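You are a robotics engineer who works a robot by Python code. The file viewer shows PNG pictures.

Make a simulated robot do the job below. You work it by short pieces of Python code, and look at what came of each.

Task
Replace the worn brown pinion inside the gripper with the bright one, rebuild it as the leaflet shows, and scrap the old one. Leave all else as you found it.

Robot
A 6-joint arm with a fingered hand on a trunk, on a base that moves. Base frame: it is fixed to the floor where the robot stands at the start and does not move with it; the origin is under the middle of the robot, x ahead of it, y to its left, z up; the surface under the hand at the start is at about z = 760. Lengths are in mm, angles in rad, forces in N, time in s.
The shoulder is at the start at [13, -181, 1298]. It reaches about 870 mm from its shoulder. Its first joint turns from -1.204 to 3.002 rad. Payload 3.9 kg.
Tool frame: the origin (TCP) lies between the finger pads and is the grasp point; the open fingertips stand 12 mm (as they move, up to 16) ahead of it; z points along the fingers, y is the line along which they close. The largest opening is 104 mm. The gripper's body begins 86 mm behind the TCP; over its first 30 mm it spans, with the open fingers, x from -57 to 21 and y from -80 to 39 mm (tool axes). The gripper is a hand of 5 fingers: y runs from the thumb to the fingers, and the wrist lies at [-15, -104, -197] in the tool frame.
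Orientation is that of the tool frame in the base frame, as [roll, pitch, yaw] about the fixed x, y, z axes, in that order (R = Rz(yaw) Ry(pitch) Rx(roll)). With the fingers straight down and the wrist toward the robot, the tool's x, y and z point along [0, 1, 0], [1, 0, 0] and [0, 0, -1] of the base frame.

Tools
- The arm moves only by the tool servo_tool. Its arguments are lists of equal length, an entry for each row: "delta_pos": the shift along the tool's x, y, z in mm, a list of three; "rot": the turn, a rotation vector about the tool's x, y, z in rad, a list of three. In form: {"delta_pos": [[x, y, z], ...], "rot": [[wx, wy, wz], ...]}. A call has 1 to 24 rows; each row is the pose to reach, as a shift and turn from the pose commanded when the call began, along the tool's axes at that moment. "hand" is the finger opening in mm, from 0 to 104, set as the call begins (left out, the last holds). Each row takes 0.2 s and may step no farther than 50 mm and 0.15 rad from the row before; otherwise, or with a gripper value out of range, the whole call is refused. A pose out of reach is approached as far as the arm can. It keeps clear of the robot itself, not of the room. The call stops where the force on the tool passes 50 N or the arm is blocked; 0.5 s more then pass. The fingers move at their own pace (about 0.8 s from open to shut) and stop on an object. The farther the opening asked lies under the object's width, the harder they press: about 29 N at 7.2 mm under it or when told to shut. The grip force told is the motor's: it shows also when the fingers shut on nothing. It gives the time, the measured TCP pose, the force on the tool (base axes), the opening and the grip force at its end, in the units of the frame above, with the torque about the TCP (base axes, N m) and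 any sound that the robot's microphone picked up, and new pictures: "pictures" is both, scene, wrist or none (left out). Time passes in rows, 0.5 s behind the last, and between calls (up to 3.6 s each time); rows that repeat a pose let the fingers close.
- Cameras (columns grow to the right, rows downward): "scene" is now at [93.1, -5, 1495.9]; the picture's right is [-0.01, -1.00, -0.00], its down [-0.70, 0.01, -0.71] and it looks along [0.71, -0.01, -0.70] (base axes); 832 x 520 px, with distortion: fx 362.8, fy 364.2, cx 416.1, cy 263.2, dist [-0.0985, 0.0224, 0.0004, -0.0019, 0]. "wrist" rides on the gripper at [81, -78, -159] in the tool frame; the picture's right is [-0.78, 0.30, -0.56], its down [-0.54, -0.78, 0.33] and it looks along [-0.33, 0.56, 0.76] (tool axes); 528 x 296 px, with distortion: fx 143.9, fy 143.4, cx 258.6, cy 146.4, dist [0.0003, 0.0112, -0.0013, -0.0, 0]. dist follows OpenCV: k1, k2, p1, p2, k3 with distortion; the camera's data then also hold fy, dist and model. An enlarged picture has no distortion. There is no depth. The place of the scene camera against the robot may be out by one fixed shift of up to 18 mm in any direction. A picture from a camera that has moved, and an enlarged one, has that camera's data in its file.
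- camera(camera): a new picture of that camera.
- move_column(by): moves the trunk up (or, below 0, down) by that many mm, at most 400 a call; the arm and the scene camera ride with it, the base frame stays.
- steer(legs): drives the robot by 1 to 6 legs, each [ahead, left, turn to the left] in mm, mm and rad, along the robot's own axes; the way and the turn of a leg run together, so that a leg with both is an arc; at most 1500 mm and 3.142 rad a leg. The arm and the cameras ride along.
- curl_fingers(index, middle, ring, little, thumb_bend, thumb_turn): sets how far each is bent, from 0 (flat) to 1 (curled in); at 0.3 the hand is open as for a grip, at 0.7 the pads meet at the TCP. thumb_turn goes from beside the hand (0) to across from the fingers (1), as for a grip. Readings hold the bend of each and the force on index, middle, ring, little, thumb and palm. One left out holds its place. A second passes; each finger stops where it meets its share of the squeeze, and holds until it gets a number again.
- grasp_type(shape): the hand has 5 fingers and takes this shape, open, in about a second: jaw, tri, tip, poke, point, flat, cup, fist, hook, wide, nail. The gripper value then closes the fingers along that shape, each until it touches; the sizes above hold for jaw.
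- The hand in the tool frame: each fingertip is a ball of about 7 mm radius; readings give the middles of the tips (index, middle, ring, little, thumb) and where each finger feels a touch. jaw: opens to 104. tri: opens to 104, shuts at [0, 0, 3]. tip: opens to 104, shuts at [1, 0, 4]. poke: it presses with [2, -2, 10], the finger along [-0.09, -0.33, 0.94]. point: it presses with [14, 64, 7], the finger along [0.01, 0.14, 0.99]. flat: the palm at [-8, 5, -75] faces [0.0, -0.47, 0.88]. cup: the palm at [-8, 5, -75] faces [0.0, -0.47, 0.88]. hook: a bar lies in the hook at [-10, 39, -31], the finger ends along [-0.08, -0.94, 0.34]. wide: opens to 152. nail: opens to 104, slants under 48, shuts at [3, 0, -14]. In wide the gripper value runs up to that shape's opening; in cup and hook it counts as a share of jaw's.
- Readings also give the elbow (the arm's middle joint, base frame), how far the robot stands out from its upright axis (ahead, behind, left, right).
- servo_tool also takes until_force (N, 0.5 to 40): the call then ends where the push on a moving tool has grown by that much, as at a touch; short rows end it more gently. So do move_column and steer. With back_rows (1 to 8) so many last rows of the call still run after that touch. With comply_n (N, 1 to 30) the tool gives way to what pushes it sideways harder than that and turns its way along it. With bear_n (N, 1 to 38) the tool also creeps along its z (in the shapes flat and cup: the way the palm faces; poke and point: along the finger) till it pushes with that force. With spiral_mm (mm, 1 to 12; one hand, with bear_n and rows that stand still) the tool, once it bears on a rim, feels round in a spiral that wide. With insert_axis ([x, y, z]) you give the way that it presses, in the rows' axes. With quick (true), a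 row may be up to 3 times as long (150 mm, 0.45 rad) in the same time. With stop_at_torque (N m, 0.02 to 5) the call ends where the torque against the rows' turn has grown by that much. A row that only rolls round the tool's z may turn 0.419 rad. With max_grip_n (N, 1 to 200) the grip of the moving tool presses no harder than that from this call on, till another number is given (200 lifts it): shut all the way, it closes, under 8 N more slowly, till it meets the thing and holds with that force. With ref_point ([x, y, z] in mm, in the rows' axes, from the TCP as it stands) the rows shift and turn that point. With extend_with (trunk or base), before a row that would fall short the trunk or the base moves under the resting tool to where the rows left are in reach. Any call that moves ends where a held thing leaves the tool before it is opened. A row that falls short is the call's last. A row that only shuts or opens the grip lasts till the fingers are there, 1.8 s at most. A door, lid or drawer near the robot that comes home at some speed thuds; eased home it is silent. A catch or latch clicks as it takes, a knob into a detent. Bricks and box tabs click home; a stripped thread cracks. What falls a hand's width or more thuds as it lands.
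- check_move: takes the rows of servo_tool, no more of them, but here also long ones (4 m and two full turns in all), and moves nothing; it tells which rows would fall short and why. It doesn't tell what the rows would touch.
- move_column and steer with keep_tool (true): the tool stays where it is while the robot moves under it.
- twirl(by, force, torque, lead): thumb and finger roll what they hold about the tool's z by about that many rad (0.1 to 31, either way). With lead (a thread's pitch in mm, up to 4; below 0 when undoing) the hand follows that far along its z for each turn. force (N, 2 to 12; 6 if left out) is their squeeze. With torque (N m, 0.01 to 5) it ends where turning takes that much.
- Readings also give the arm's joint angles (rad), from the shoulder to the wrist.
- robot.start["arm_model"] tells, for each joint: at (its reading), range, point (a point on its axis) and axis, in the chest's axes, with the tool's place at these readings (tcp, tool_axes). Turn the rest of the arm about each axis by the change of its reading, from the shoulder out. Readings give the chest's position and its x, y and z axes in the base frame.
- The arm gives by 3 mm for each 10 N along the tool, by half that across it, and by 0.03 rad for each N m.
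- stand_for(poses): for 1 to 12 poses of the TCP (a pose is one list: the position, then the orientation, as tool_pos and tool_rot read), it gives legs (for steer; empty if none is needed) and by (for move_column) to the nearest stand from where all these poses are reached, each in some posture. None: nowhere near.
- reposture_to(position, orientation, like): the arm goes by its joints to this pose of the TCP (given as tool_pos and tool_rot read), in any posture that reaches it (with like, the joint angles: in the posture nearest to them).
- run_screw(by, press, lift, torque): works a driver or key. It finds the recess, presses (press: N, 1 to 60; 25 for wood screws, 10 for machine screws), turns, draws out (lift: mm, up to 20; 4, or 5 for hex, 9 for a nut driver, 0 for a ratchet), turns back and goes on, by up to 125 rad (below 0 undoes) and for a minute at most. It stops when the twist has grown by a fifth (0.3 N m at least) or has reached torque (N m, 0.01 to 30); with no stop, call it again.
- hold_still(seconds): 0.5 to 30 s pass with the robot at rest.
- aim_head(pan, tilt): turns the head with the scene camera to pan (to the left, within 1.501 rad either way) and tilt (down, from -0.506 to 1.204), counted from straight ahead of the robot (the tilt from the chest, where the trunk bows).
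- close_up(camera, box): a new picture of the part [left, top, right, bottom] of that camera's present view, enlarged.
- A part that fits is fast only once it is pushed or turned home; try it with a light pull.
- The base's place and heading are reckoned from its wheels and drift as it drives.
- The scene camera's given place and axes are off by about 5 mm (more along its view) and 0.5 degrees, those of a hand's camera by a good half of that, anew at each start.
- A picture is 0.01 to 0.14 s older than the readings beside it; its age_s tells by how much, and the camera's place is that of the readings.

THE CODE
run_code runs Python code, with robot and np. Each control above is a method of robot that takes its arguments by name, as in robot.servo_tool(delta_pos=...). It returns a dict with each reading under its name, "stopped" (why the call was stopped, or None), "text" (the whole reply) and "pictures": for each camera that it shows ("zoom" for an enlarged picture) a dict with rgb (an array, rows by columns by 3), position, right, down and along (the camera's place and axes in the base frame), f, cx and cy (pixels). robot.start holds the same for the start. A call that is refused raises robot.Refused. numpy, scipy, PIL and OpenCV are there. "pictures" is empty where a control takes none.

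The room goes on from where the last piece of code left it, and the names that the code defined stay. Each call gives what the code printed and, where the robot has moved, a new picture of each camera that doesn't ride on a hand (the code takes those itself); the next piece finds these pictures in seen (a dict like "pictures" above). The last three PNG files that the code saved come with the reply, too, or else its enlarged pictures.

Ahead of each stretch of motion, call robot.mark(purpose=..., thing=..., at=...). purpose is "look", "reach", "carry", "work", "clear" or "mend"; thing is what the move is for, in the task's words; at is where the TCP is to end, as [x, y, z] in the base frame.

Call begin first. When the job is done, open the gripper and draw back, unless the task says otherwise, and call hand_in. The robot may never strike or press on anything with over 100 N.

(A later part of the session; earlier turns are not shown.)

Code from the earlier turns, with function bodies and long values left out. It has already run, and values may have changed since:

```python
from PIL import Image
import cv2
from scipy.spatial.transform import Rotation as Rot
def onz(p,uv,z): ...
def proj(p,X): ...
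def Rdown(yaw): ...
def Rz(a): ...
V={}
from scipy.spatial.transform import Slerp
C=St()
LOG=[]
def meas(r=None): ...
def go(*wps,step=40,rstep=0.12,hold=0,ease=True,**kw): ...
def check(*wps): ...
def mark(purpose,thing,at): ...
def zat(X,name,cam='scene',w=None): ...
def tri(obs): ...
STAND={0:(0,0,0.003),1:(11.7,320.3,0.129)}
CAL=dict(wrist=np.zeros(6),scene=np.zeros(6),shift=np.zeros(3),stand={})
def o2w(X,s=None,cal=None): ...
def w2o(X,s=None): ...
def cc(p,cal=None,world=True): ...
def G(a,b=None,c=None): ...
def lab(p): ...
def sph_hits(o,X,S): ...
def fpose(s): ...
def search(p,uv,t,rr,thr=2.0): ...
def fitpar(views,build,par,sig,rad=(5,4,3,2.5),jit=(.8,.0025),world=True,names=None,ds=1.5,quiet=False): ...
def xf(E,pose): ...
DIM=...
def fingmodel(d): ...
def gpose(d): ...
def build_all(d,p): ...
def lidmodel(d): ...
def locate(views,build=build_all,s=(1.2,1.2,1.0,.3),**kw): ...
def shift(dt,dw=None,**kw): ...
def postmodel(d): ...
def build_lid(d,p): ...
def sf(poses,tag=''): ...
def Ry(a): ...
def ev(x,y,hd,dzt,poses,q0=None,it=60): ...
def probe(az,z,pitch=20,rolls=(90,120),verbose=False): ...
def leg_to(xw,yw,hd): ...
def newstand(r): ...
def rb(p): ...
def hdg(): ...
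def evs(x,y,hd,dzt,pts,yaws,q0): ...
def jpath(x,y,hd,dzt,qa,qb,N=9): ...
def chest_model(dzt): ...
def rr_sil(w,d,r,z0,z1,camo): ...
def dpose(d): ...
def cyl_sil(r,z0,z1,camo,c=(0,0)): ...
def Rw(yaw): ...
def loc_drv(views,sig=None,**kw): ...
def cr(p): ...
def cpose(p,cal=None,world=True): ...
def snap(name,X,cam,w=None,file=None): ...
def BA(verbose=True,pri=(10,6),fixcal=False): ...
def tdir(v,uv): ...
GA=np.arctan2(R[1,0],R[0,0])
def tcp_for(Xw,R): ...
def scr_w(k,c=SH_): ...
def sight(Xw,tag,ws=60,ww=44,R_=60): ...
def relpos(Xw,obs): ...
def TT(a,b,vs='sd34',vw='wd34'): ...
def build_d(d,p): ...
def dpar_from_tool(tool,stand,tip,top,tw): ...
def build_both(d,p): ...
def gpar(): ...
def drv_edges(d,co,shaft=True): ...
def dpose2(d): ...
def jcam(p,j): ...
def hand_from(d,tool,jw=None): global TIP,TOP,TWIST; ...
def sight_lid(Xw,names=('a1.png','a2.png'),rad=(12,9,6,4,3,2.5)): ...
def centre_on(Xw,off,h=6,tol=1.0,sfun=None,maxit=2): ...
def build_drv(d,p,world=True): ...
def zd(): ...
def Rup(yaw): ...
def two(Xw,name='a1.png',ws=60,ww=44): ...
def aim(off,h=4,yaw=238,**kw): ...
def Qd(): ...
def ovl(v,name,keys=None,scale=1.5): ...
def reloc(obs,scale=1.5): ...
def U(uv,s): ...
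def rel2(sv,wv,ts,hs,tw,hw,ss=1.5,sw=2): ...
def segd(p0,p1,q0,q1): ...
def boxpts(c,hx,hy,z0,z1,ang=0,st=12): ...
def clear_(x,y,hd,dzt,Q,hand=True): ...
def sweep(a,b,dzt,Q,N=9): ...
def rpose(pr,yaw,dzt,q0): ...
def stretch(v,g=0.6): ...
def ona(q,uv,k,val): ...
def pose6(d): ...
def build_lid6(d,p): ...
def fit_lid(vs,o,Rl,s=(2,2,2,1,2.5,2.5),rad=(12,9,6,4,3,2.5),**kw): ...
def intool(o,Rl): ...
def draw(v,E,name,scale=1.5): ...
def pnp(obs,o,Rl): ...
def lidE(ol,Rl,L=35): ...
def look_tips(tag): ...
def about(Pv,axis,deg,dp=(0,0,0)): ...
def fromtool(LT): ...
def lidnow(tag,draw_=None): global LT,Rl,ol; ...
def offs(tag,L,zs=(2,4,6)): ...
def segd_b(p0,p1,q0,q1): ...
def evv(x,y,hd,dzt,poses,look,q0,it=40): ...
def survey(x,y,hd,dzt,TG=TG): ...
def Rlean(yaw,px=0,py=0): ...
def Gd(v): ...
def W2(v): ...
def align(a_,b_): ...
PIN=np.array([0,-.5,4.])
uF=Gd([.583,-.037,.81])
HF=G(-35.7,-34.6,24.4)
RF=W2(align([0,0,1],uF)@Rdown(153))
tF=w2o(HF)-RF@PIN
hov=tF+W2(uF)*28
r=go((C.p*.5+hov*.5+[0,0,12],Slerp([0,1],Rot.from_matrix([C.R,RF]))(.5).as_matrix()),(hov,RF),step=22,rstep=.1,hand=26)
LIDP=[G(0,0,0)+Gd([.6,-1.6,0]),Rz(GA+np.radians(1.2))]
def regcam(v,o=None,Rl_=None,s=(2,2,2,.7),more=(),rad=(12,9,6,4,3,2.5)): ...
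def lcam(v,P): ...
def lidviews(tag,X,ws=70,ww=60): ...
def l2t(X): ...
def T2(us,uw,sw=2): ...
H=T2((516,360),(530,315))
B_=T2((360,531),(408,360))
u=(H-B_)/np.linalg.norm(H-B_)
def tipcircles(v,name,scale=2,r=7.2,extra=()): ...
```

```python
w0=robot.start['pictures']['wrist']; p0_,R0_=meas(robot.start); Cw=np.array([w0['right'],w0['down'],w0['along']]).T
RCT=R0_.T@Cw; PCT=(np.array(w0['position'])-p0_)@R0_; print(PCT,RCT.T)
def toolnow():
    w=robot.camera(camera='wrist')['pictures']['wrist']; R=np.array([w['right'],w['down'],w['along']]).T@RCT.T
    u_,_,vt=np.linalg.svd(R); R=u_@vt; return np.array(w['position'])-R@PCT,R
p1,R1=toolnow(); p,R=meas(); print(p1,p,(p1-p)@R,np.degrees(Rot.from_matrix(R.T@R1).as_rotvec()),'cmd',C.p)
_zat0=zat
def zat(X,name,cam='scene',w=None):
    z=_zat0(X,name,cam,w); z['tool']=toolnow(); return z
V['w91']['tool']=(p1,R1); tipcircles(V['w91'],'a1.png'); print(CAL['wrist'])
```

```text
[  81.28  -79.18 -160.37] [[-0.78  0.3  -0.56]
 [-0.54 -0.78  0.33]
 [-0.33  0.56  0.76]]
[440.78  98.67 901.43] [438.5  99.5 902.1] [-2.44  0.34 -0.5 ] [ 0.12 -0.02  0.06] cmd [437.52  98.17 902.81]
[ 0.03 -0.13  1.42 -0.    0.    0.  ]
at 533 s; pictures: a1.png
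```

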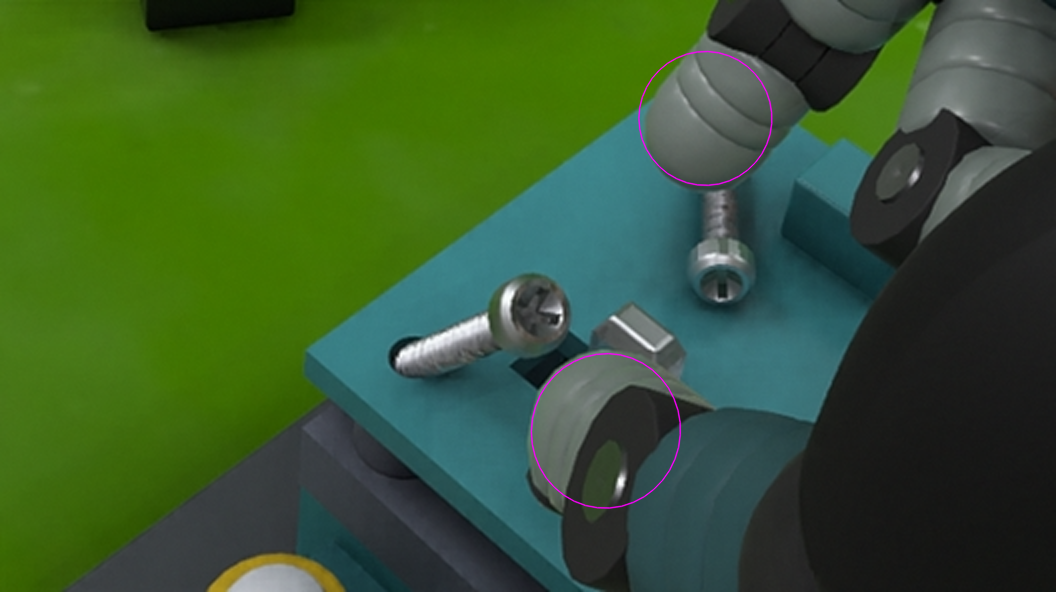

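```python
def lidviews(tag,X,ws=70,ww=60):
    g=w2o(G(0,0,0)); A_=snap('sL'+tag,g,'scene',w=139); B_=snap('wL'+tag,g,'wrist',w=200)
    a=snap('s'+tag,w2o(X),'scene',w=ws); c=snap('w'+tag,w2o(X),'wrist',w=ww)
    Ps=regcam(A_,s=(2,2,.05,.7)); Pw=regcam(B_); p,R=toolnow()
    C.qs=lcam(a,Ps); C.qw=lcam(c,Pw); C.tl=((o2w(p)-Pw[0])@Pw[1],Pw[1].T@Rz(CAL['stand'][C.stand][2])@R); C.Pw=Pw
    ovl(a,'a1.png',keys=['x']); ovl(c,'a2.png',keys=['x'],scale=2)
HFl=H.copy()
r=shift([0,-.5,25.8],step=6,hand=22); print(r['fingertips'])
lidviews('92',HF,ws=60,ww=60); print('head in tool',l2t(HFl))
```

```text
t 534.4 pos [430.8 110.9 882.7] rpy [158.25 -29.05 156.7 ] F [0.0, 0.4, 0.2] M [0.0, 0.02, 0.02] w 23.9 gf 0.1 ff [0.0, 0.0, 0.1, 0.0, 0.0, 0.0] stop None
   > joints allow a turn about the tool's z of: [1.92, -0.698]
   > stops so far: 2
[[0.2, 17.9, 3.8], [-8.8, -3.9, -46.9], [-25.3, -7.6, -55.4], [-37.8, -8.2, -62.2], [-0.6, -19.3, 3.2]]
n [339] med 0.44 x=466.10(0.11) y=110.61(0.09) z=852.32(0.05) yaw=-56.16(0.15)
n [109] med 0.18 x=468.78(0.32) y=111.23(0.31) z=853.02(0.52) yaw=-56.25(0.21)
head in tool [-1.27  0.24  3.99]
at 534 s; pictures: scene, a1.png, a2.png
```

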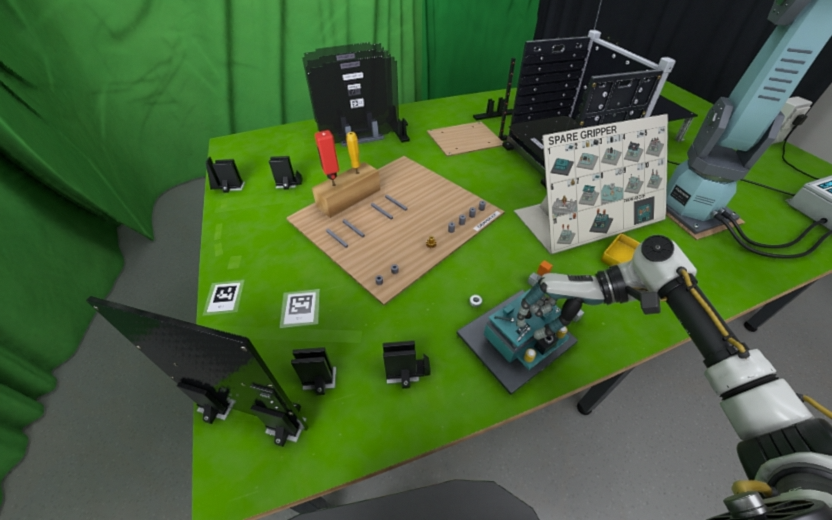

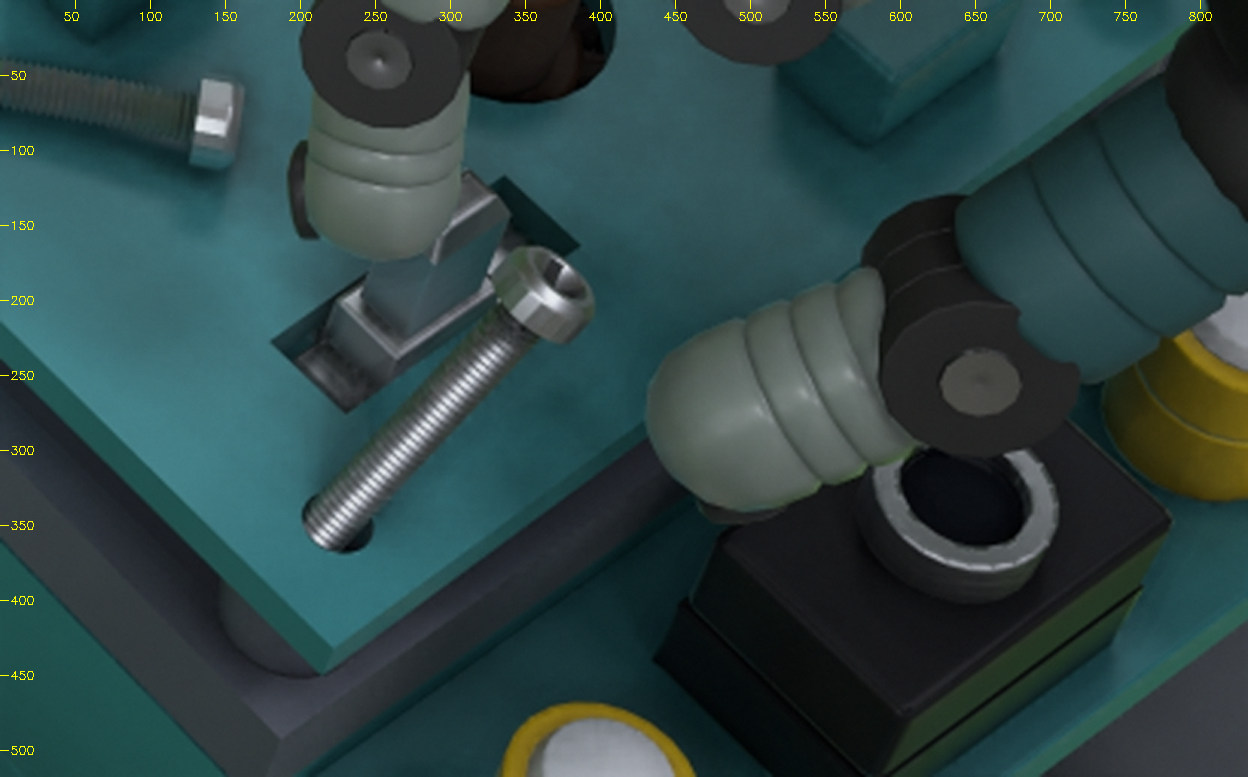

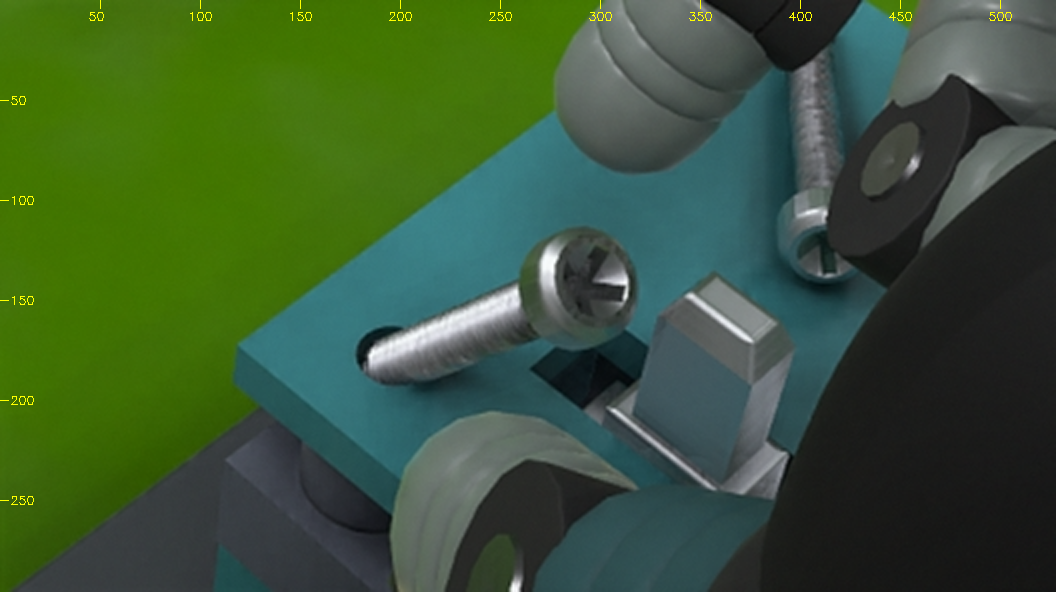

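```python
r=shift([-.8,0,.3],hold=4,hand=0,max_grip_n=9); print(r['fingertips'])
lidviews('93',HF,ws=60,ww=60)
```

```text
t 536.3 pos [431.9 112.3 881.7] rpy [158.19 -29.11 156.76] F [0.3, -0.8, 0.2] M [0.02, 0.01, 0.02] w 0.0 gf 1.5 ff [0.1, 0.0, 0.0, 0.0, 0.0, 0.0] stop stopped in row 5: the held thing left the tool; the commanded pose is now the measured one
   > mean force: [0.18, 0.34, 0.52]
   > joints allow a turn about the tool's z of: [1.92, -0.698]
   > stops so far: 2
   > stopped in row 5: the held thing left the tool; the commanded pose is now the measured one
[[2.2, 4.1, 4.0], [-8.8, -3.9, -46.9], [-25.1, -7.1, -55.7], [-36.2, -8.1, -61.8], [0.5, -9.1, 2.7]]
n [314] med 0.34 x=466.10(0.11) y=110.77(0.10) z=852.32(0.05) yaw=-56.55(0.15)
n [117] med 0.22 x=468.00(0.34) y=111.41(0.31) z=851.78(0.56) yaw=-56.44(0.20)
at 536 s; pictures: scene, a1.png, a2.png
```

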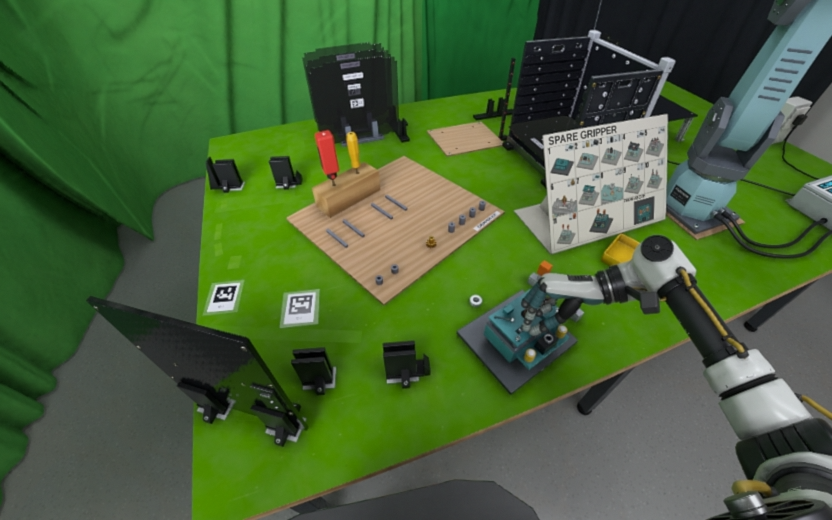

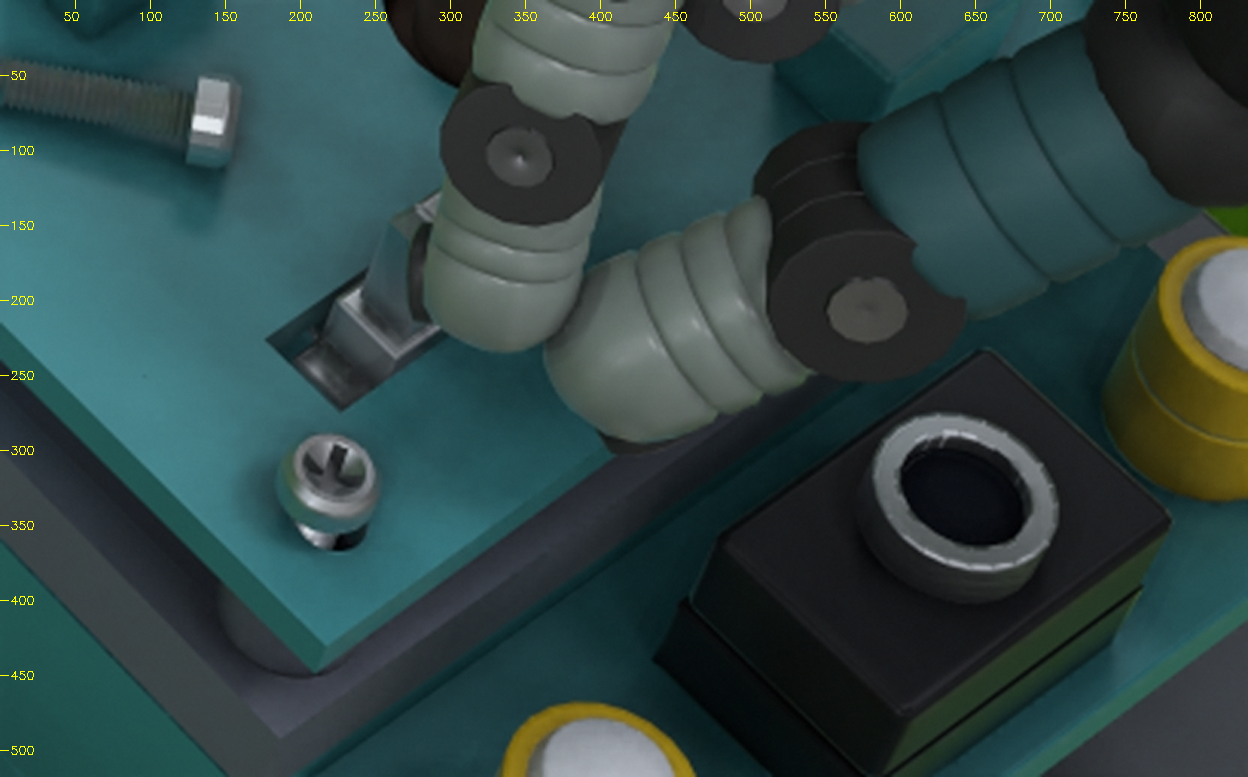

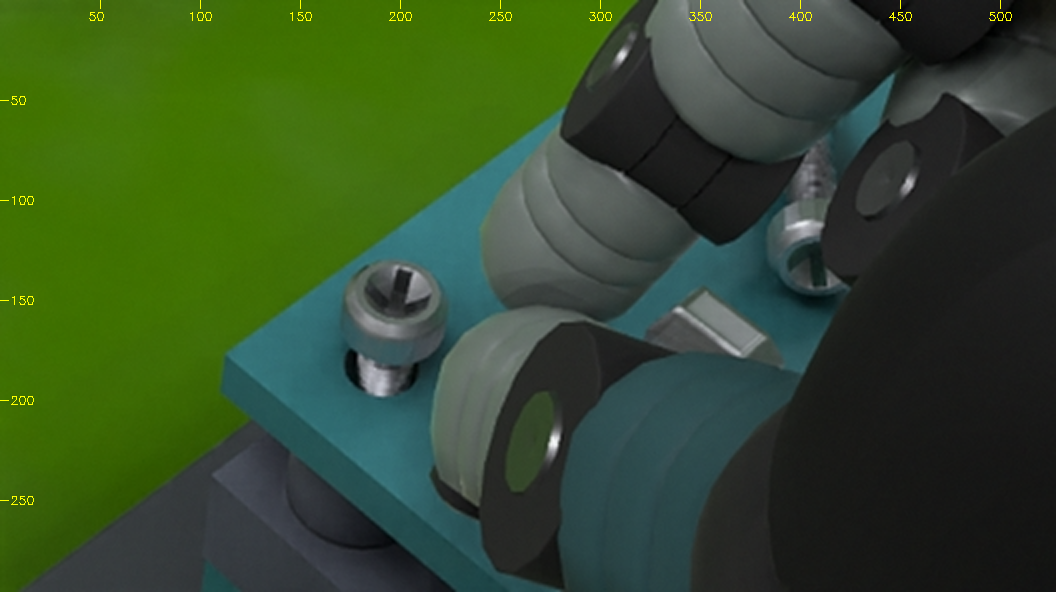

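```python
LIDP=[G(0,0,0)+Gd([1.0,-1.0,0]),Rz(GA+np.radians(.8))]
Hs=T2((330,466),(397,288)); print('top of head')
def Rpinch(yaw,lean=0): return W2(Rlean(yaw,0,lean)@Rot.from_rotvec([np.radians(-3),0,0]).as_matrix())
print((Rpinch(135)@[0,-11.5,2.7])[2],(Rpinch(135)@[0,11.5,4.0])[2])
def lid2r(X): return w2o(C.Pw[0]+C.Pw[1]@np.array(X,float))
PIN=np.array([.3,-1.0,3.4])
RP=Rpinch(135,10); tp=lid2r([Hs[0],Hs[1],7.2])-RP@PIN
mark('reach','front-left lid screw',tp)
r=go((C.p+[0,0,8],Slerp([0,1],Rot.from_matrix([C.R,RP]))(.4).as_matrix()),(tp+[0,0,16],RP),step=12,rstep=.11,hand=22); print(r['fingertips'])
HF2=G(-55,-32,8); lidviews('94',HF2+[0,0,8],ws=60,ww=60); print('head in tool',l2t([Hs[0],Hs[1],7.2]))
```

```text
lid [-55.9 -29.5   7.8] tool [ 2.8  4.9 28.2] err 0.1
top of head
-3.298163240631205 -3.3926546422244397
t 538.0 pos [425.6 129.9 878.4] rpy [176.93 -10.08 133.33] F [0.2, -0.4, 0.4] M [-0.03, 0.01, 0.0] w 19.8 gf 0.1 ff [0.0, 0.1, 0.1, 0.0, 0.0, 0.0] stop None
   > joints allow a turn about the tool's z of: [1.92, -1.222]
   > stops so far: 2
[[-0.4, 16.7, 3.9], [-9.0, -3.1, -47.7], [-25.1, -7.1, -55.7], [-36.2, -8.1, -61.8], [-0.5, -19.0, 3.3]]
n [182] med 0.34 x=466.24(0.18) y=110.68(0.14) z=852.33(0.05) yaw=-56.45(0.22)
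n [173] med 0.33 x=469.09(0.37) y=111.03(0.19) z=853.06(0.64) yaw=-56.37(0.23)
head in tool [-1.53 -1.36 16.57]
at 538 s; pictures: scene, a1.png, a2.png
```

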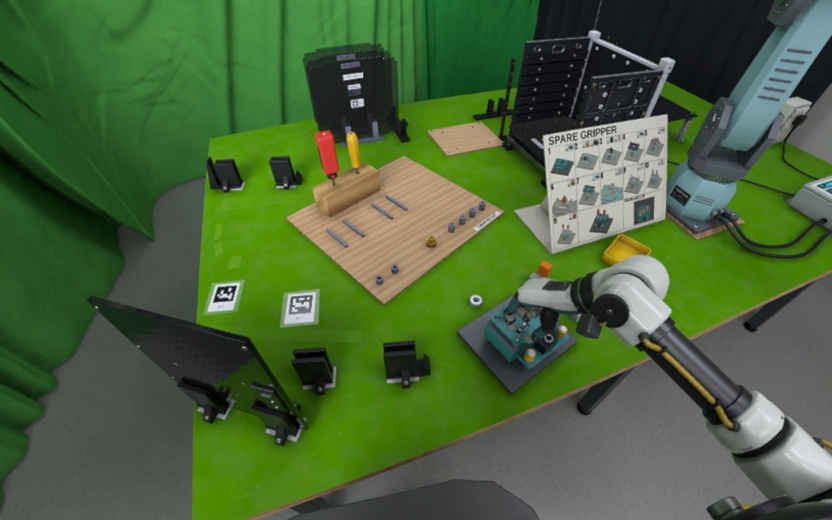

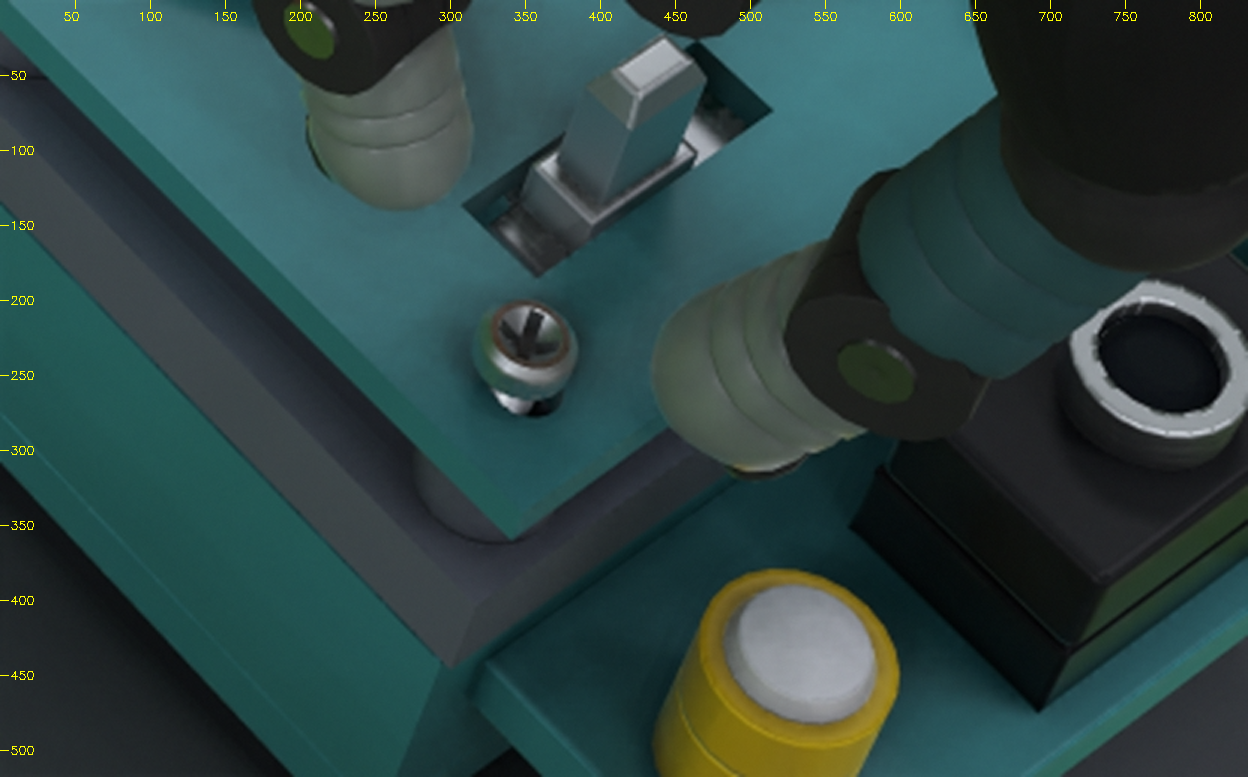

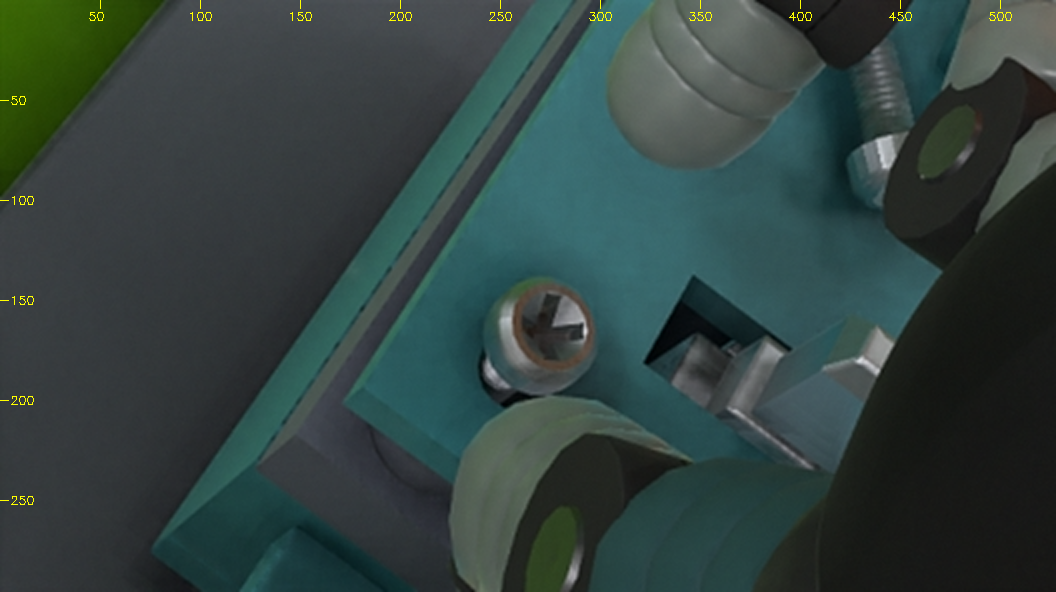

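```python
import inspect
print(C.__dict__.keys() if hasattr(C,'__dict__') else C)
print(C.p, PIN, LIDP)
s=robot.camera(camera='scene'); w=robot.camera(camera='wrist')
from PIL import Image
Image.fromarray(s['pictures']['scene']['rgb']).resize((1248,780)).save('a1.png')
Image.fromarray(w['pictures']['wrist']['rgb']).resize((1056,592)).save('a2.png')
print(s['text'][:1500])
```

```text
dict_keys(['r', 'p', 'R', 'stand', 'brg', 'd', 'vs', 'qs', 'qw', 'tl', 'Pw'])
[425.93 131.8  878.32] [ 0.3 -1.   3.4] [array([465.17, 111.59, 852.33]), array([[ 0.55,  0.83,  0.  ],
       [-0.83,  0.55,  0.  ],
       [ 0.  ,  0.  ,  1.  ]])]
taken
at 538 s; pictures: a1.png, a2.png
```

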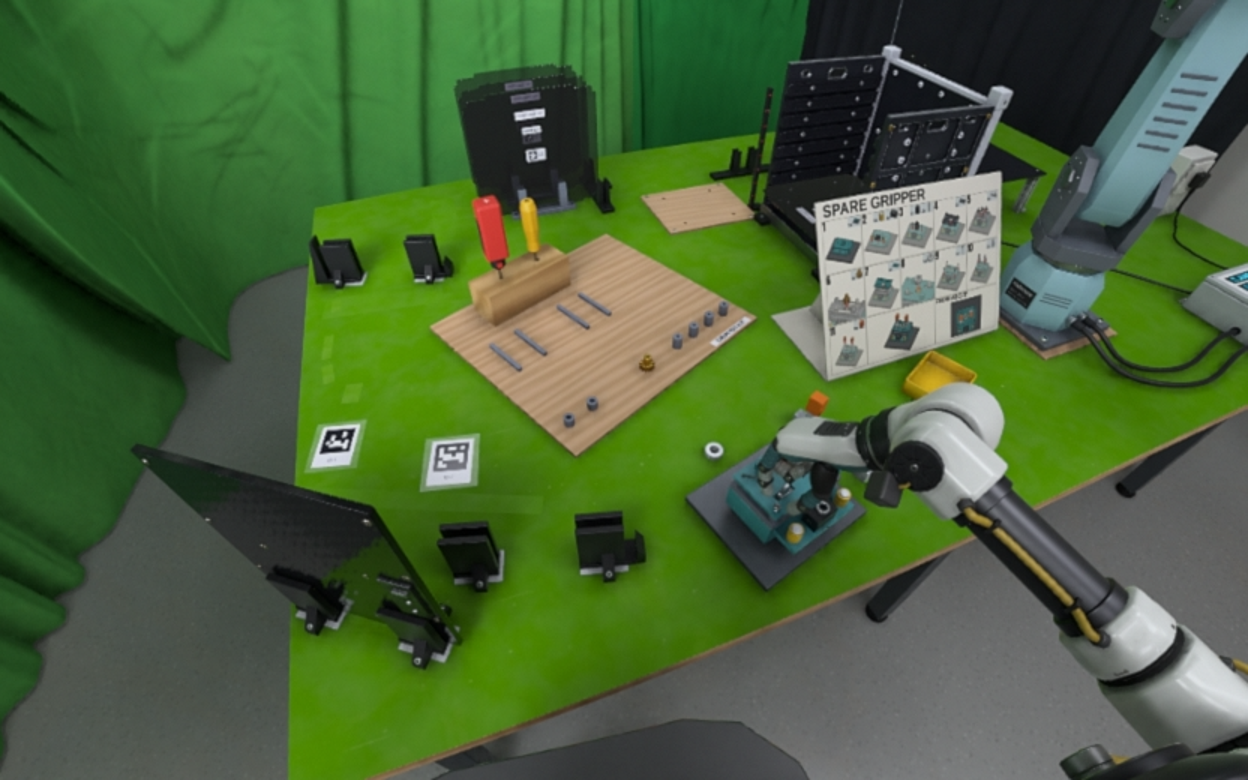

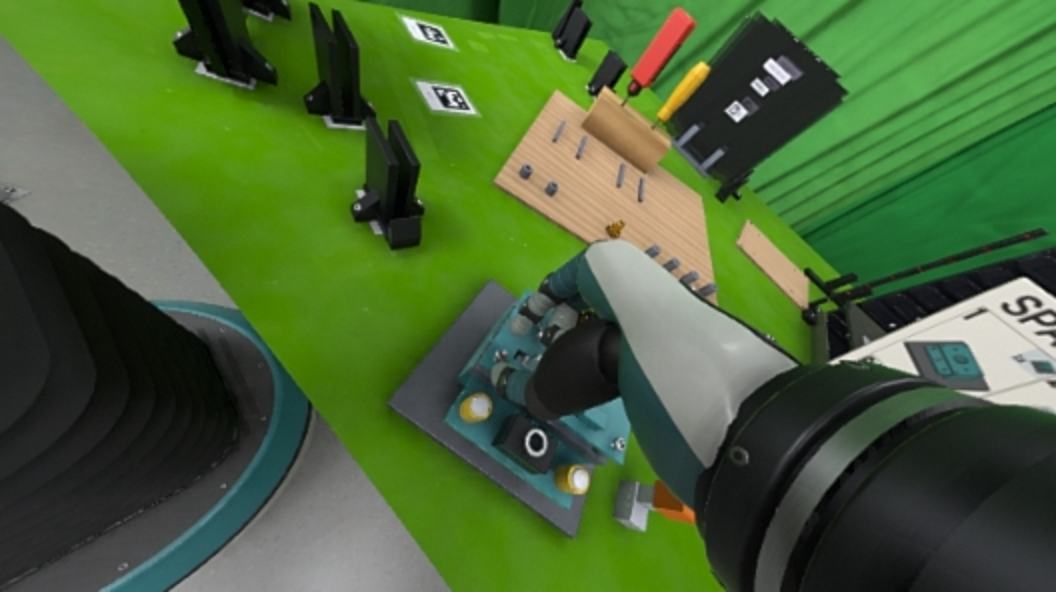

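```python
lidviews('95',G(-55.2,-31.05,5))
```

```text
n [180] med 0.33 x=466.23(0.18) y=110.68(0.14) z=852.33(0.05) yaw=-56.46(0.22)
n [173] med 0.34 x=469.10(0.38) y=111.02(0.19) z=853.05(0.64) yaw=-56.37(0.23)
at 538 s; pictures: a1.png, a2.png
```

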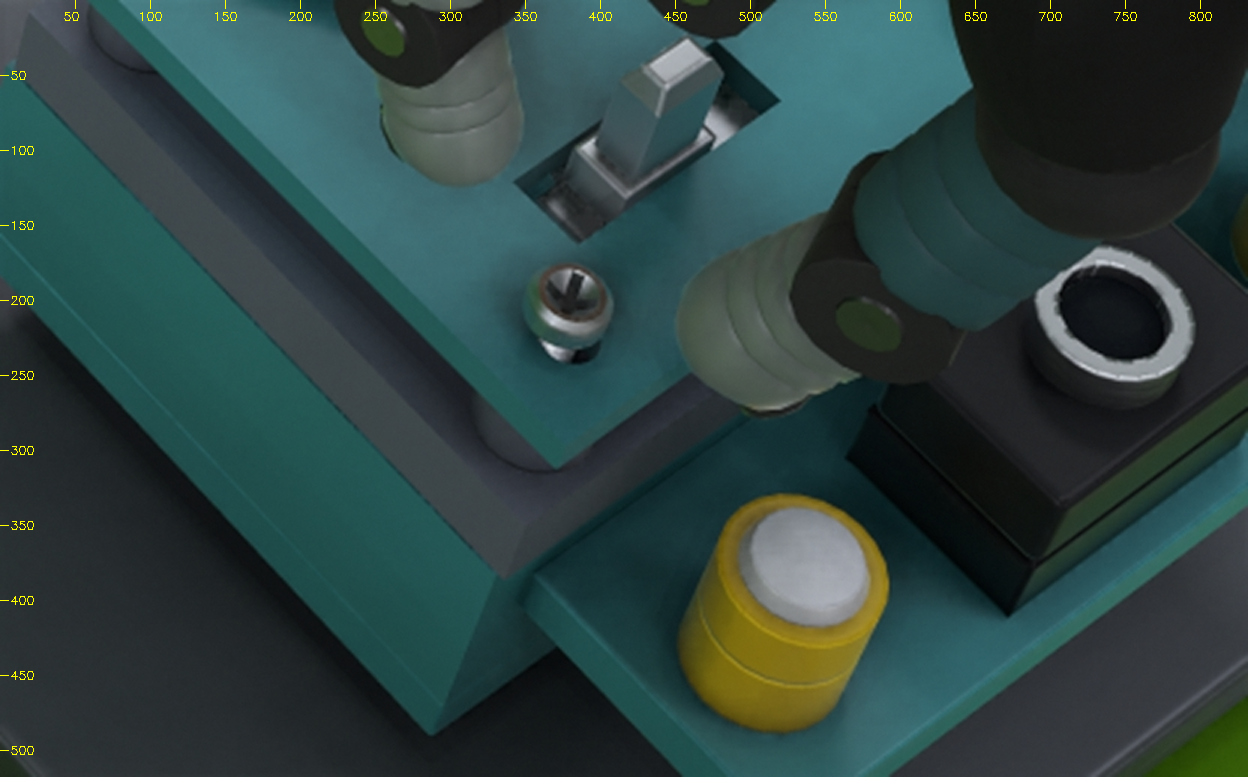

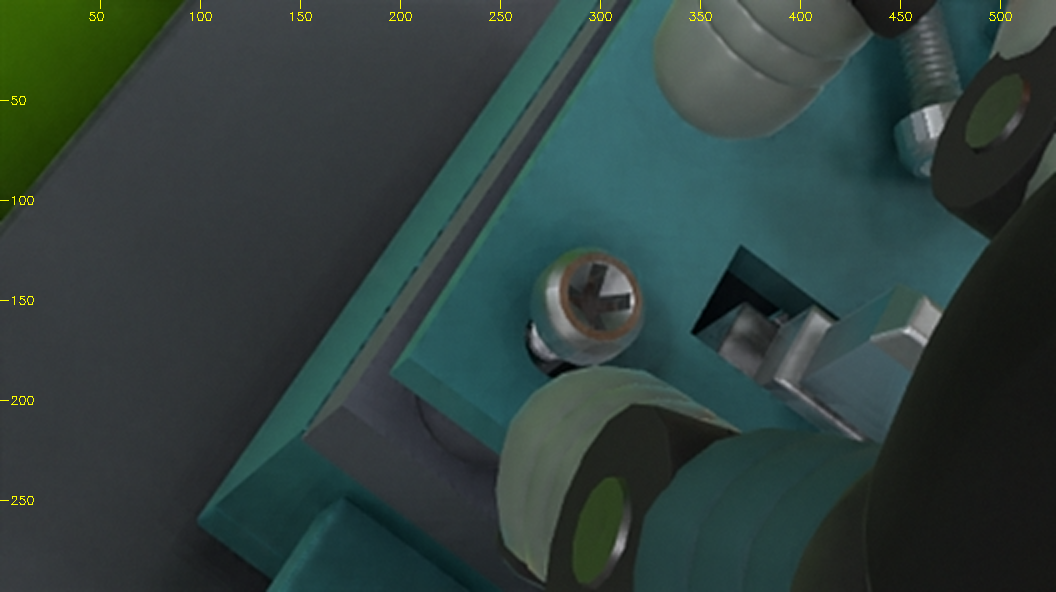

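```python
X=T2((572,297),(602,297))
ft=np.array(C.r['fingertips'])
for i in (0,4): print(i,ft[i],(C.tl[0]+C.tl[1]@ft[i]).round(1))
print(C.tl[0].round(1),C.tl[1].round(2))
print(C.r.keys())
print(C.r['text'])
```

```text
lid [-55.2 -29.4   6.3] tool [-2.4 -1.5 17.3] err 0.4
0 [-0.4 16.7  3.9] [-58.1 -12.2  20.8]
4 [ -0.5 -19.    3.3] [-51.1 -47.2  19.6]
[-54.6 -28.7  23.8] [[-0.96 -0.19 -0.18]
 [-0.2   0.98  0.02]
 [ 0.17  0.05 -0.98]]
dict_keys(['stopped', 'text', 'time_s', 'tool_pos', 'tool_rot', 'force', 'moment', 'grip_width', 'grasp_force', 'shape', 'bend', 'finger forces', 'fingertips', 'joint angles', 'elbow', "joints allow a turn about the tool's z of", 'trunk travel left (down, up)', 'robot x, y, heading', 'stands out', 'chest position', 'chest axes', 'head pan, tilt', 'stops so far', 'pictures'])
time_s: 538.0
tool_pos: [425.6, 129.9, 878.4]
tool_rot: [3.088, -0.176, 2.327]
force: [0.2, -0.4, 0.4]
moment: [-0.03, 0.01, 0.0]
grip_width: 19.8
grasp_force: 0.1
shape: tip
bend: [0.61, 0.93, 0.95, 0.96, 0.62, 1.0]
finger forces: [0.0, 0.1, 0.1, 0.0, 0.0, 0.0]
fingertips: [[-0.4, 16.7, 3.9], [-9.0, -3.1, -47.7], [-25.1, -7.1, -55.7], [-36.2, -8.1, -61.8], [-0.5, -19.0, 3.3]]
joint angles: [-0.127, 0.913, 0.0, 2.142, 1.183, -1.096, -0.134]
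elbow: [77.6, -83.9, 1040.8]
joints allow a turn about the tool's z of: [1.92, -1.222]
trunk travel left (down, up): [-350.0, 107.0]
robot x, y, heading: [-3.5, 353.1, 0.148]
stands out: [451.0, 306.0, 290.0, 526.0]
chest position: [-26.2, 346.6, 1245.7]
chest axes: [[0.9885, 0.1479, -0.032], [-0.1479, 0.989, 0.0033], [0.0321, 0.0015, 0.9995]]
head pan, tilt: [-0.201, 0.798]
stops so far: 2
at 538 s; pictures: none, as the robot has not moved
```

```python
RL=Rz(-CAL['stand'][C.stand][2])@C.Pw[1]   # lid axes in readings
d=RL@np.array([0.2,0.6,-15.0])
mark('reach','lid screw (front left)',C.p+d)
r=go((C.p+d*0.7,),(C.p+d,),step=2.5,until_force=1.5,ease=False)
lidviews('96',G(-55.2,-31.05,5))
ft=np.array(C.r['fingertips'])
for i in (0,4): print(i,ft[i],(C.tl[0]+C.tl[1]@ft[i]).round(1))
```

```text
t 540.2 pos [425.1 131.2 864.4] rpy [176.81 -10.08 133.44] F [0.0, -0.1, 1.7] M [0.01, -0.03, -0.01] w 21.1 gf 0.0 ff [0.9, 0.0, 0.0, 0.0, 0.1, 0.0] stop stopped in row 7: the force on the tool changed by as much as was asked; the commanded pose now lies on the row's line, as far along as the tool got
   > touch: [[-4.5, 18.2, 11.0], -, -, -, -]
   > joints allow a turn about the tool's z of: [2.094, -1.222]
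   > stops so far: 2
   > stopped in row 7: the force on the tool changed by as much as was asked; the commanded pose now lies on the row's line, as far along as the tool got
n [173] med 0.34 x=466.22(0.19) y=110.84(0.14) z=852.33(0.05) yaw=-56.48(0.22)
n [101] med 0.40 x=467.74(0.47) y=111.05(0.21) z=852.46(0.71) yaw=-56.47(0.30)
0 [-0.4 16.7  3.9] [-58.2 -11.9   7.5]
4 [ -0.5 -19.    3.3] [-51.1 -46.9   6.2]
at 540 s; pictures: scene, a1.png, a2.png
```

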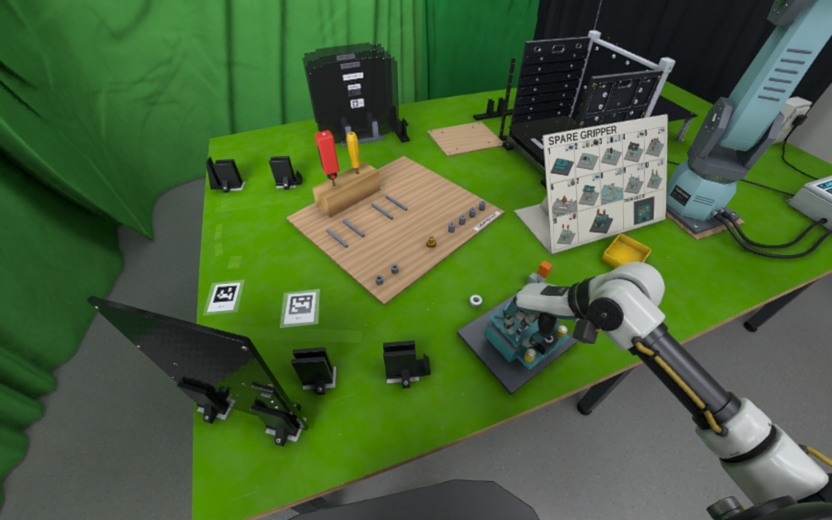

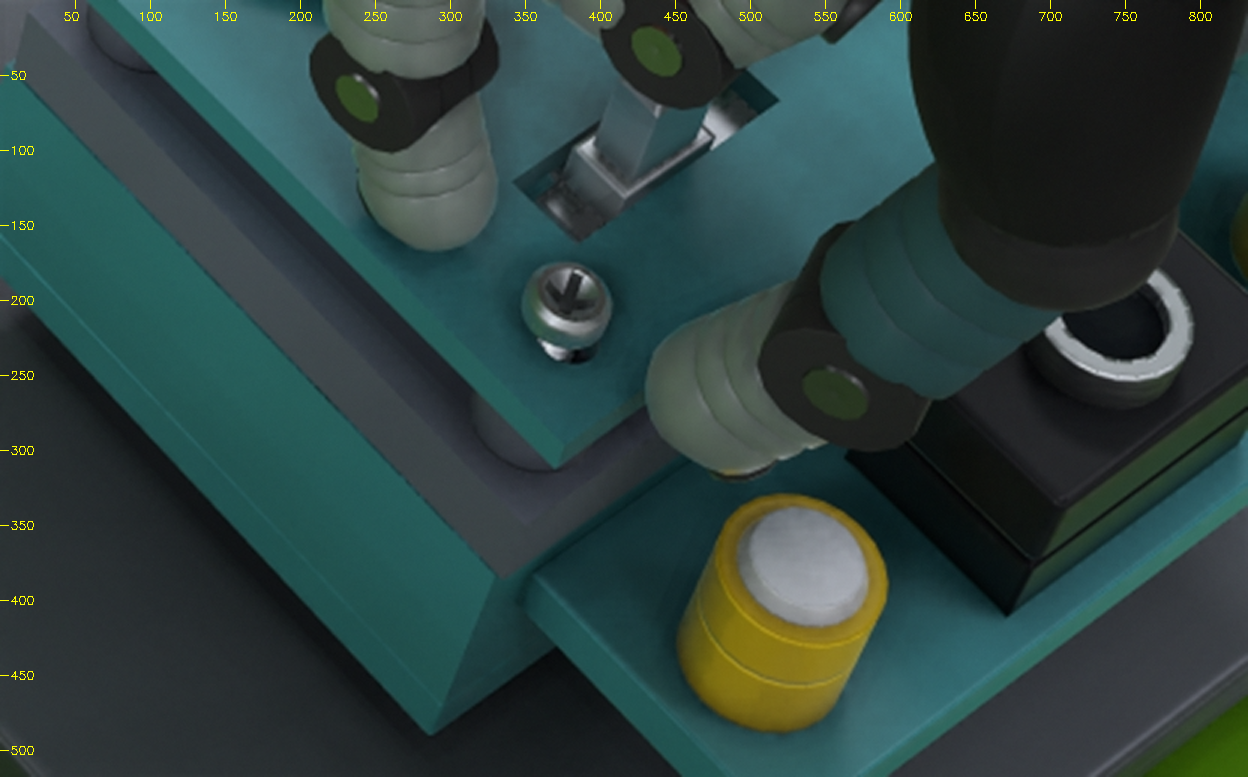

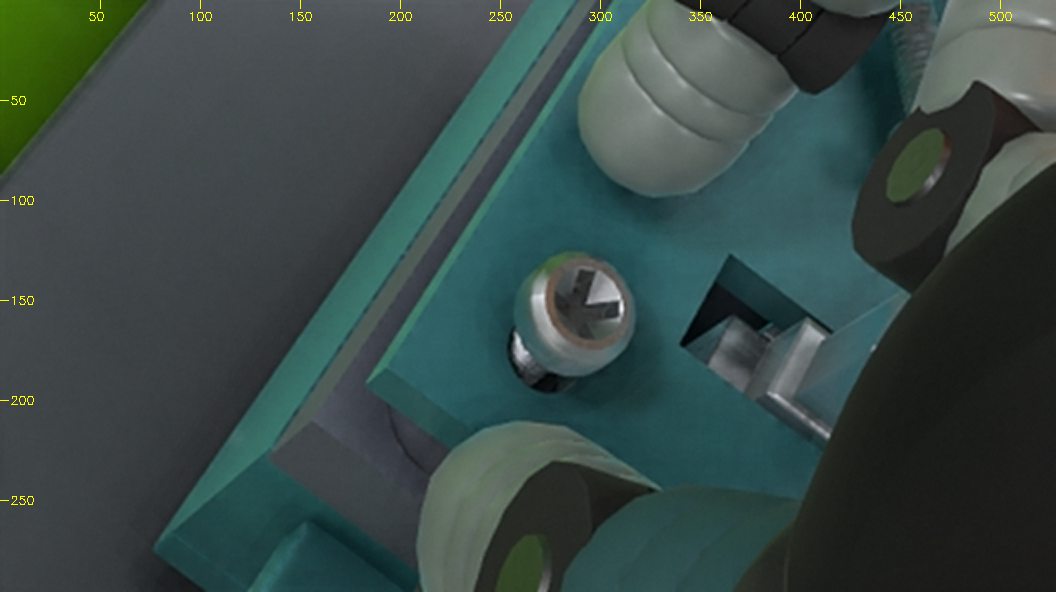

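```python
X=T2((570,295),(586,303))
for c in (6,7,8,9):
    Xs=onz(C.qs,U((570,295),1.5),c); Xw=onz(C.qw,U((586,303),2),c); print(c,Xs.round(1),Xw.round(1),l2t(Xw).round(1))
# earlier nail-shape readings
seenN=set()
for l in LOG:
    if l.get('shape')=='nail':
        k=round(l['grip_width'])
        if k not in seenN: seenN.add(k); print(l['time_s'],l['grip_width'],l['fingertips'],l['bend'])
seenN=set()
for l in LOG:
    if l.get('shape')=='tip':
        print(l['time_s'],l['grip_width'],l['grasp_force'],l['fingertips'][0],l['fingertips'][4],l['finger forces'],l.get('touch'))
```

```text
lid [-55.3 -29.4   6.6] tool [ 0.2 -1.1  4. ] err 0.2
6 [-55.1 -29.5   6. ] [-55.1 -28.9   6. ] [-0.3 -0.6  4.5]
7 [-55.8 -29.8   7. ] [-55.3 -29.5   7. ] [ 0.2 -1.1  3.6]
8 [-56.4 -30.1   8. ] [-55.5 -30.    8. ] [ 0.7 -1.5  2.6]
9 [-57.  -30.4   9. ] [-55.7 -30.6   9. ] [ 1.1 -2.   1.7]
44.7 90.6 [[1.1, 57.6, 2.0], [-8.2, -3.6, -43.0], [-24.9, -6.6, -55.7], [-35.8, -7.5, -61.4], [0.8, -58.6, 2.3]] [0.31, 0.91, 0.95, 0.96, 0.35, 0.98]
46.4 36.7 [[1.4, 23.4, -15.1], [-9.2, -3.9, -46.4], [-24.9, -6.6, -55.7], [-35.8, -7.5, -61.4], [0.4, -25.4, -15.1]] [0.69, 0.93, 0.95, 0.96, 0.45, 1.0]
51.0 20.6 [[2.7, 16.5, -14.6], [-8.8, -4.4, -55.4], [-25.3, -6.8, -63.1], [-35.3, -7.1, -69.5], [1.1, -18.8, -15.4]] [0.72, 0.99, 1.0, 1.0, 0.5, 1.0]
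52.5 19.8 [[2.7, 16.5, -14.6], [-9.2, -3.1, -59.4], [-24.3, -5.4, -65.5], [-37.0, -6.4, -71.7], [3.7, -18.7, -15.6]] [0.72, 1.0, 1.0, 1.0, 0.5, 1.0]
60.4 40.7 [[0.3, 26.1, -14.4], [-9.3, -3.5, -48.4], [-24.7, -7.5, -57.3], [-37.0, -7.7, -63.0], [1.0, -29.7, -14.1]] [0.66, 0.93, 0.96, 0.97, 0.4, 1.0]
524.8 101.7 0.0 [-0.8, 56.6, 2.4] [0.1, -58.4, 1.9] [0.0, 0.1, 0.0, 0.1, 0.0, 0.1] None
526.5 97.3 0.1 [-0.8, 56.6, 2.4] [0.1, -58.4, 1.9] [0.0, 0.0, 0.0, 0.1, 0.0, 0.1] None
532.9 22.9 0.0 [0.2, 17.9, 3.8] [0.0, -18.6, 1.8] [0.1, 0.0, 0.0, 0.1, 0.1, 0.1] None
534.4 23.9 0.1 [0.2, 17.9, 3.8] [-0.6, -19.3, 3.2] [0.0, 0.0, 0.1, 0.0, 0.0, 0.0] None
536.3 0.0 1.5 [2.2, 4.1, 4.0] [0.5, -9.1, 2.7] [0.1, 0.0, 0.0, 0.0, 0.0, 0.0] None
538.0 19.8 0.1 [-0.4, 16.7, 3.9] [-0.5, -19.0, 3.3] [0.0, 0.1, 0.1, 0.0, 0.0, 0.0] None
540.2 21.1 0.0 [-0.4, 16.7, 3.9] [-0.5, -19.0, 3.3] [0.9, 0.0, 0.0, 0.0, 0.1, 0.0] [[-4.5, 18.2, 11.0], None, None, None, None]
at 540 s; pictures: none, as the robot has not moved
```

```python
mark('reach','lid screw (front left)',C.p)
r=go((C.p,),hold=5,hand=0,max_grip_n=4)
lidviews('97',G(-55.2,-31.05,5))
ft=np.array(C.r['fingertips'])
for i in (0,4): print(i,ft[i],(C.tl[0]+C.tl[1]@ft[i]).round(1))
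```

```text
t 542.0 pos [425.3 130.7 864.8] rpy [176.93 -10.08 133.5 ] F [0.6, -0.1, 1.3] M [-0.02, 0.03, 0.01] w 4.8 gf 3.0 ff [3.7, 0.1, 0.1, 0.0, 3.6, 0.0] stop None
   > mean force: [0.34, 0.27, 1.27]
   > touch: [[1.4, 4.9, 4.7], -, -, -, [0.2, -6.8, 6.2]]
   > joints allow a turn about the tool's z of: [2.094, -1.222]
   > stops so far: 2
n [169] med 0.33 x=466.01(0.19) y=110.72(0.14) z=852.33(0.05) yaw=-56.45(0.23)
n [116] med 0.37 x=467.81(0.44) y=111.08(0.21) z=852.41(0.70) yaw=-56.49(0.30)
0 [1.4 8.9 4. ] [-57.9 -20.2   7.7]
4 [  0.2 -10.8   3.1] [-52.8 -39.2   7.4]
at 542 s; pictures: scene, a1.png, a2.png
```

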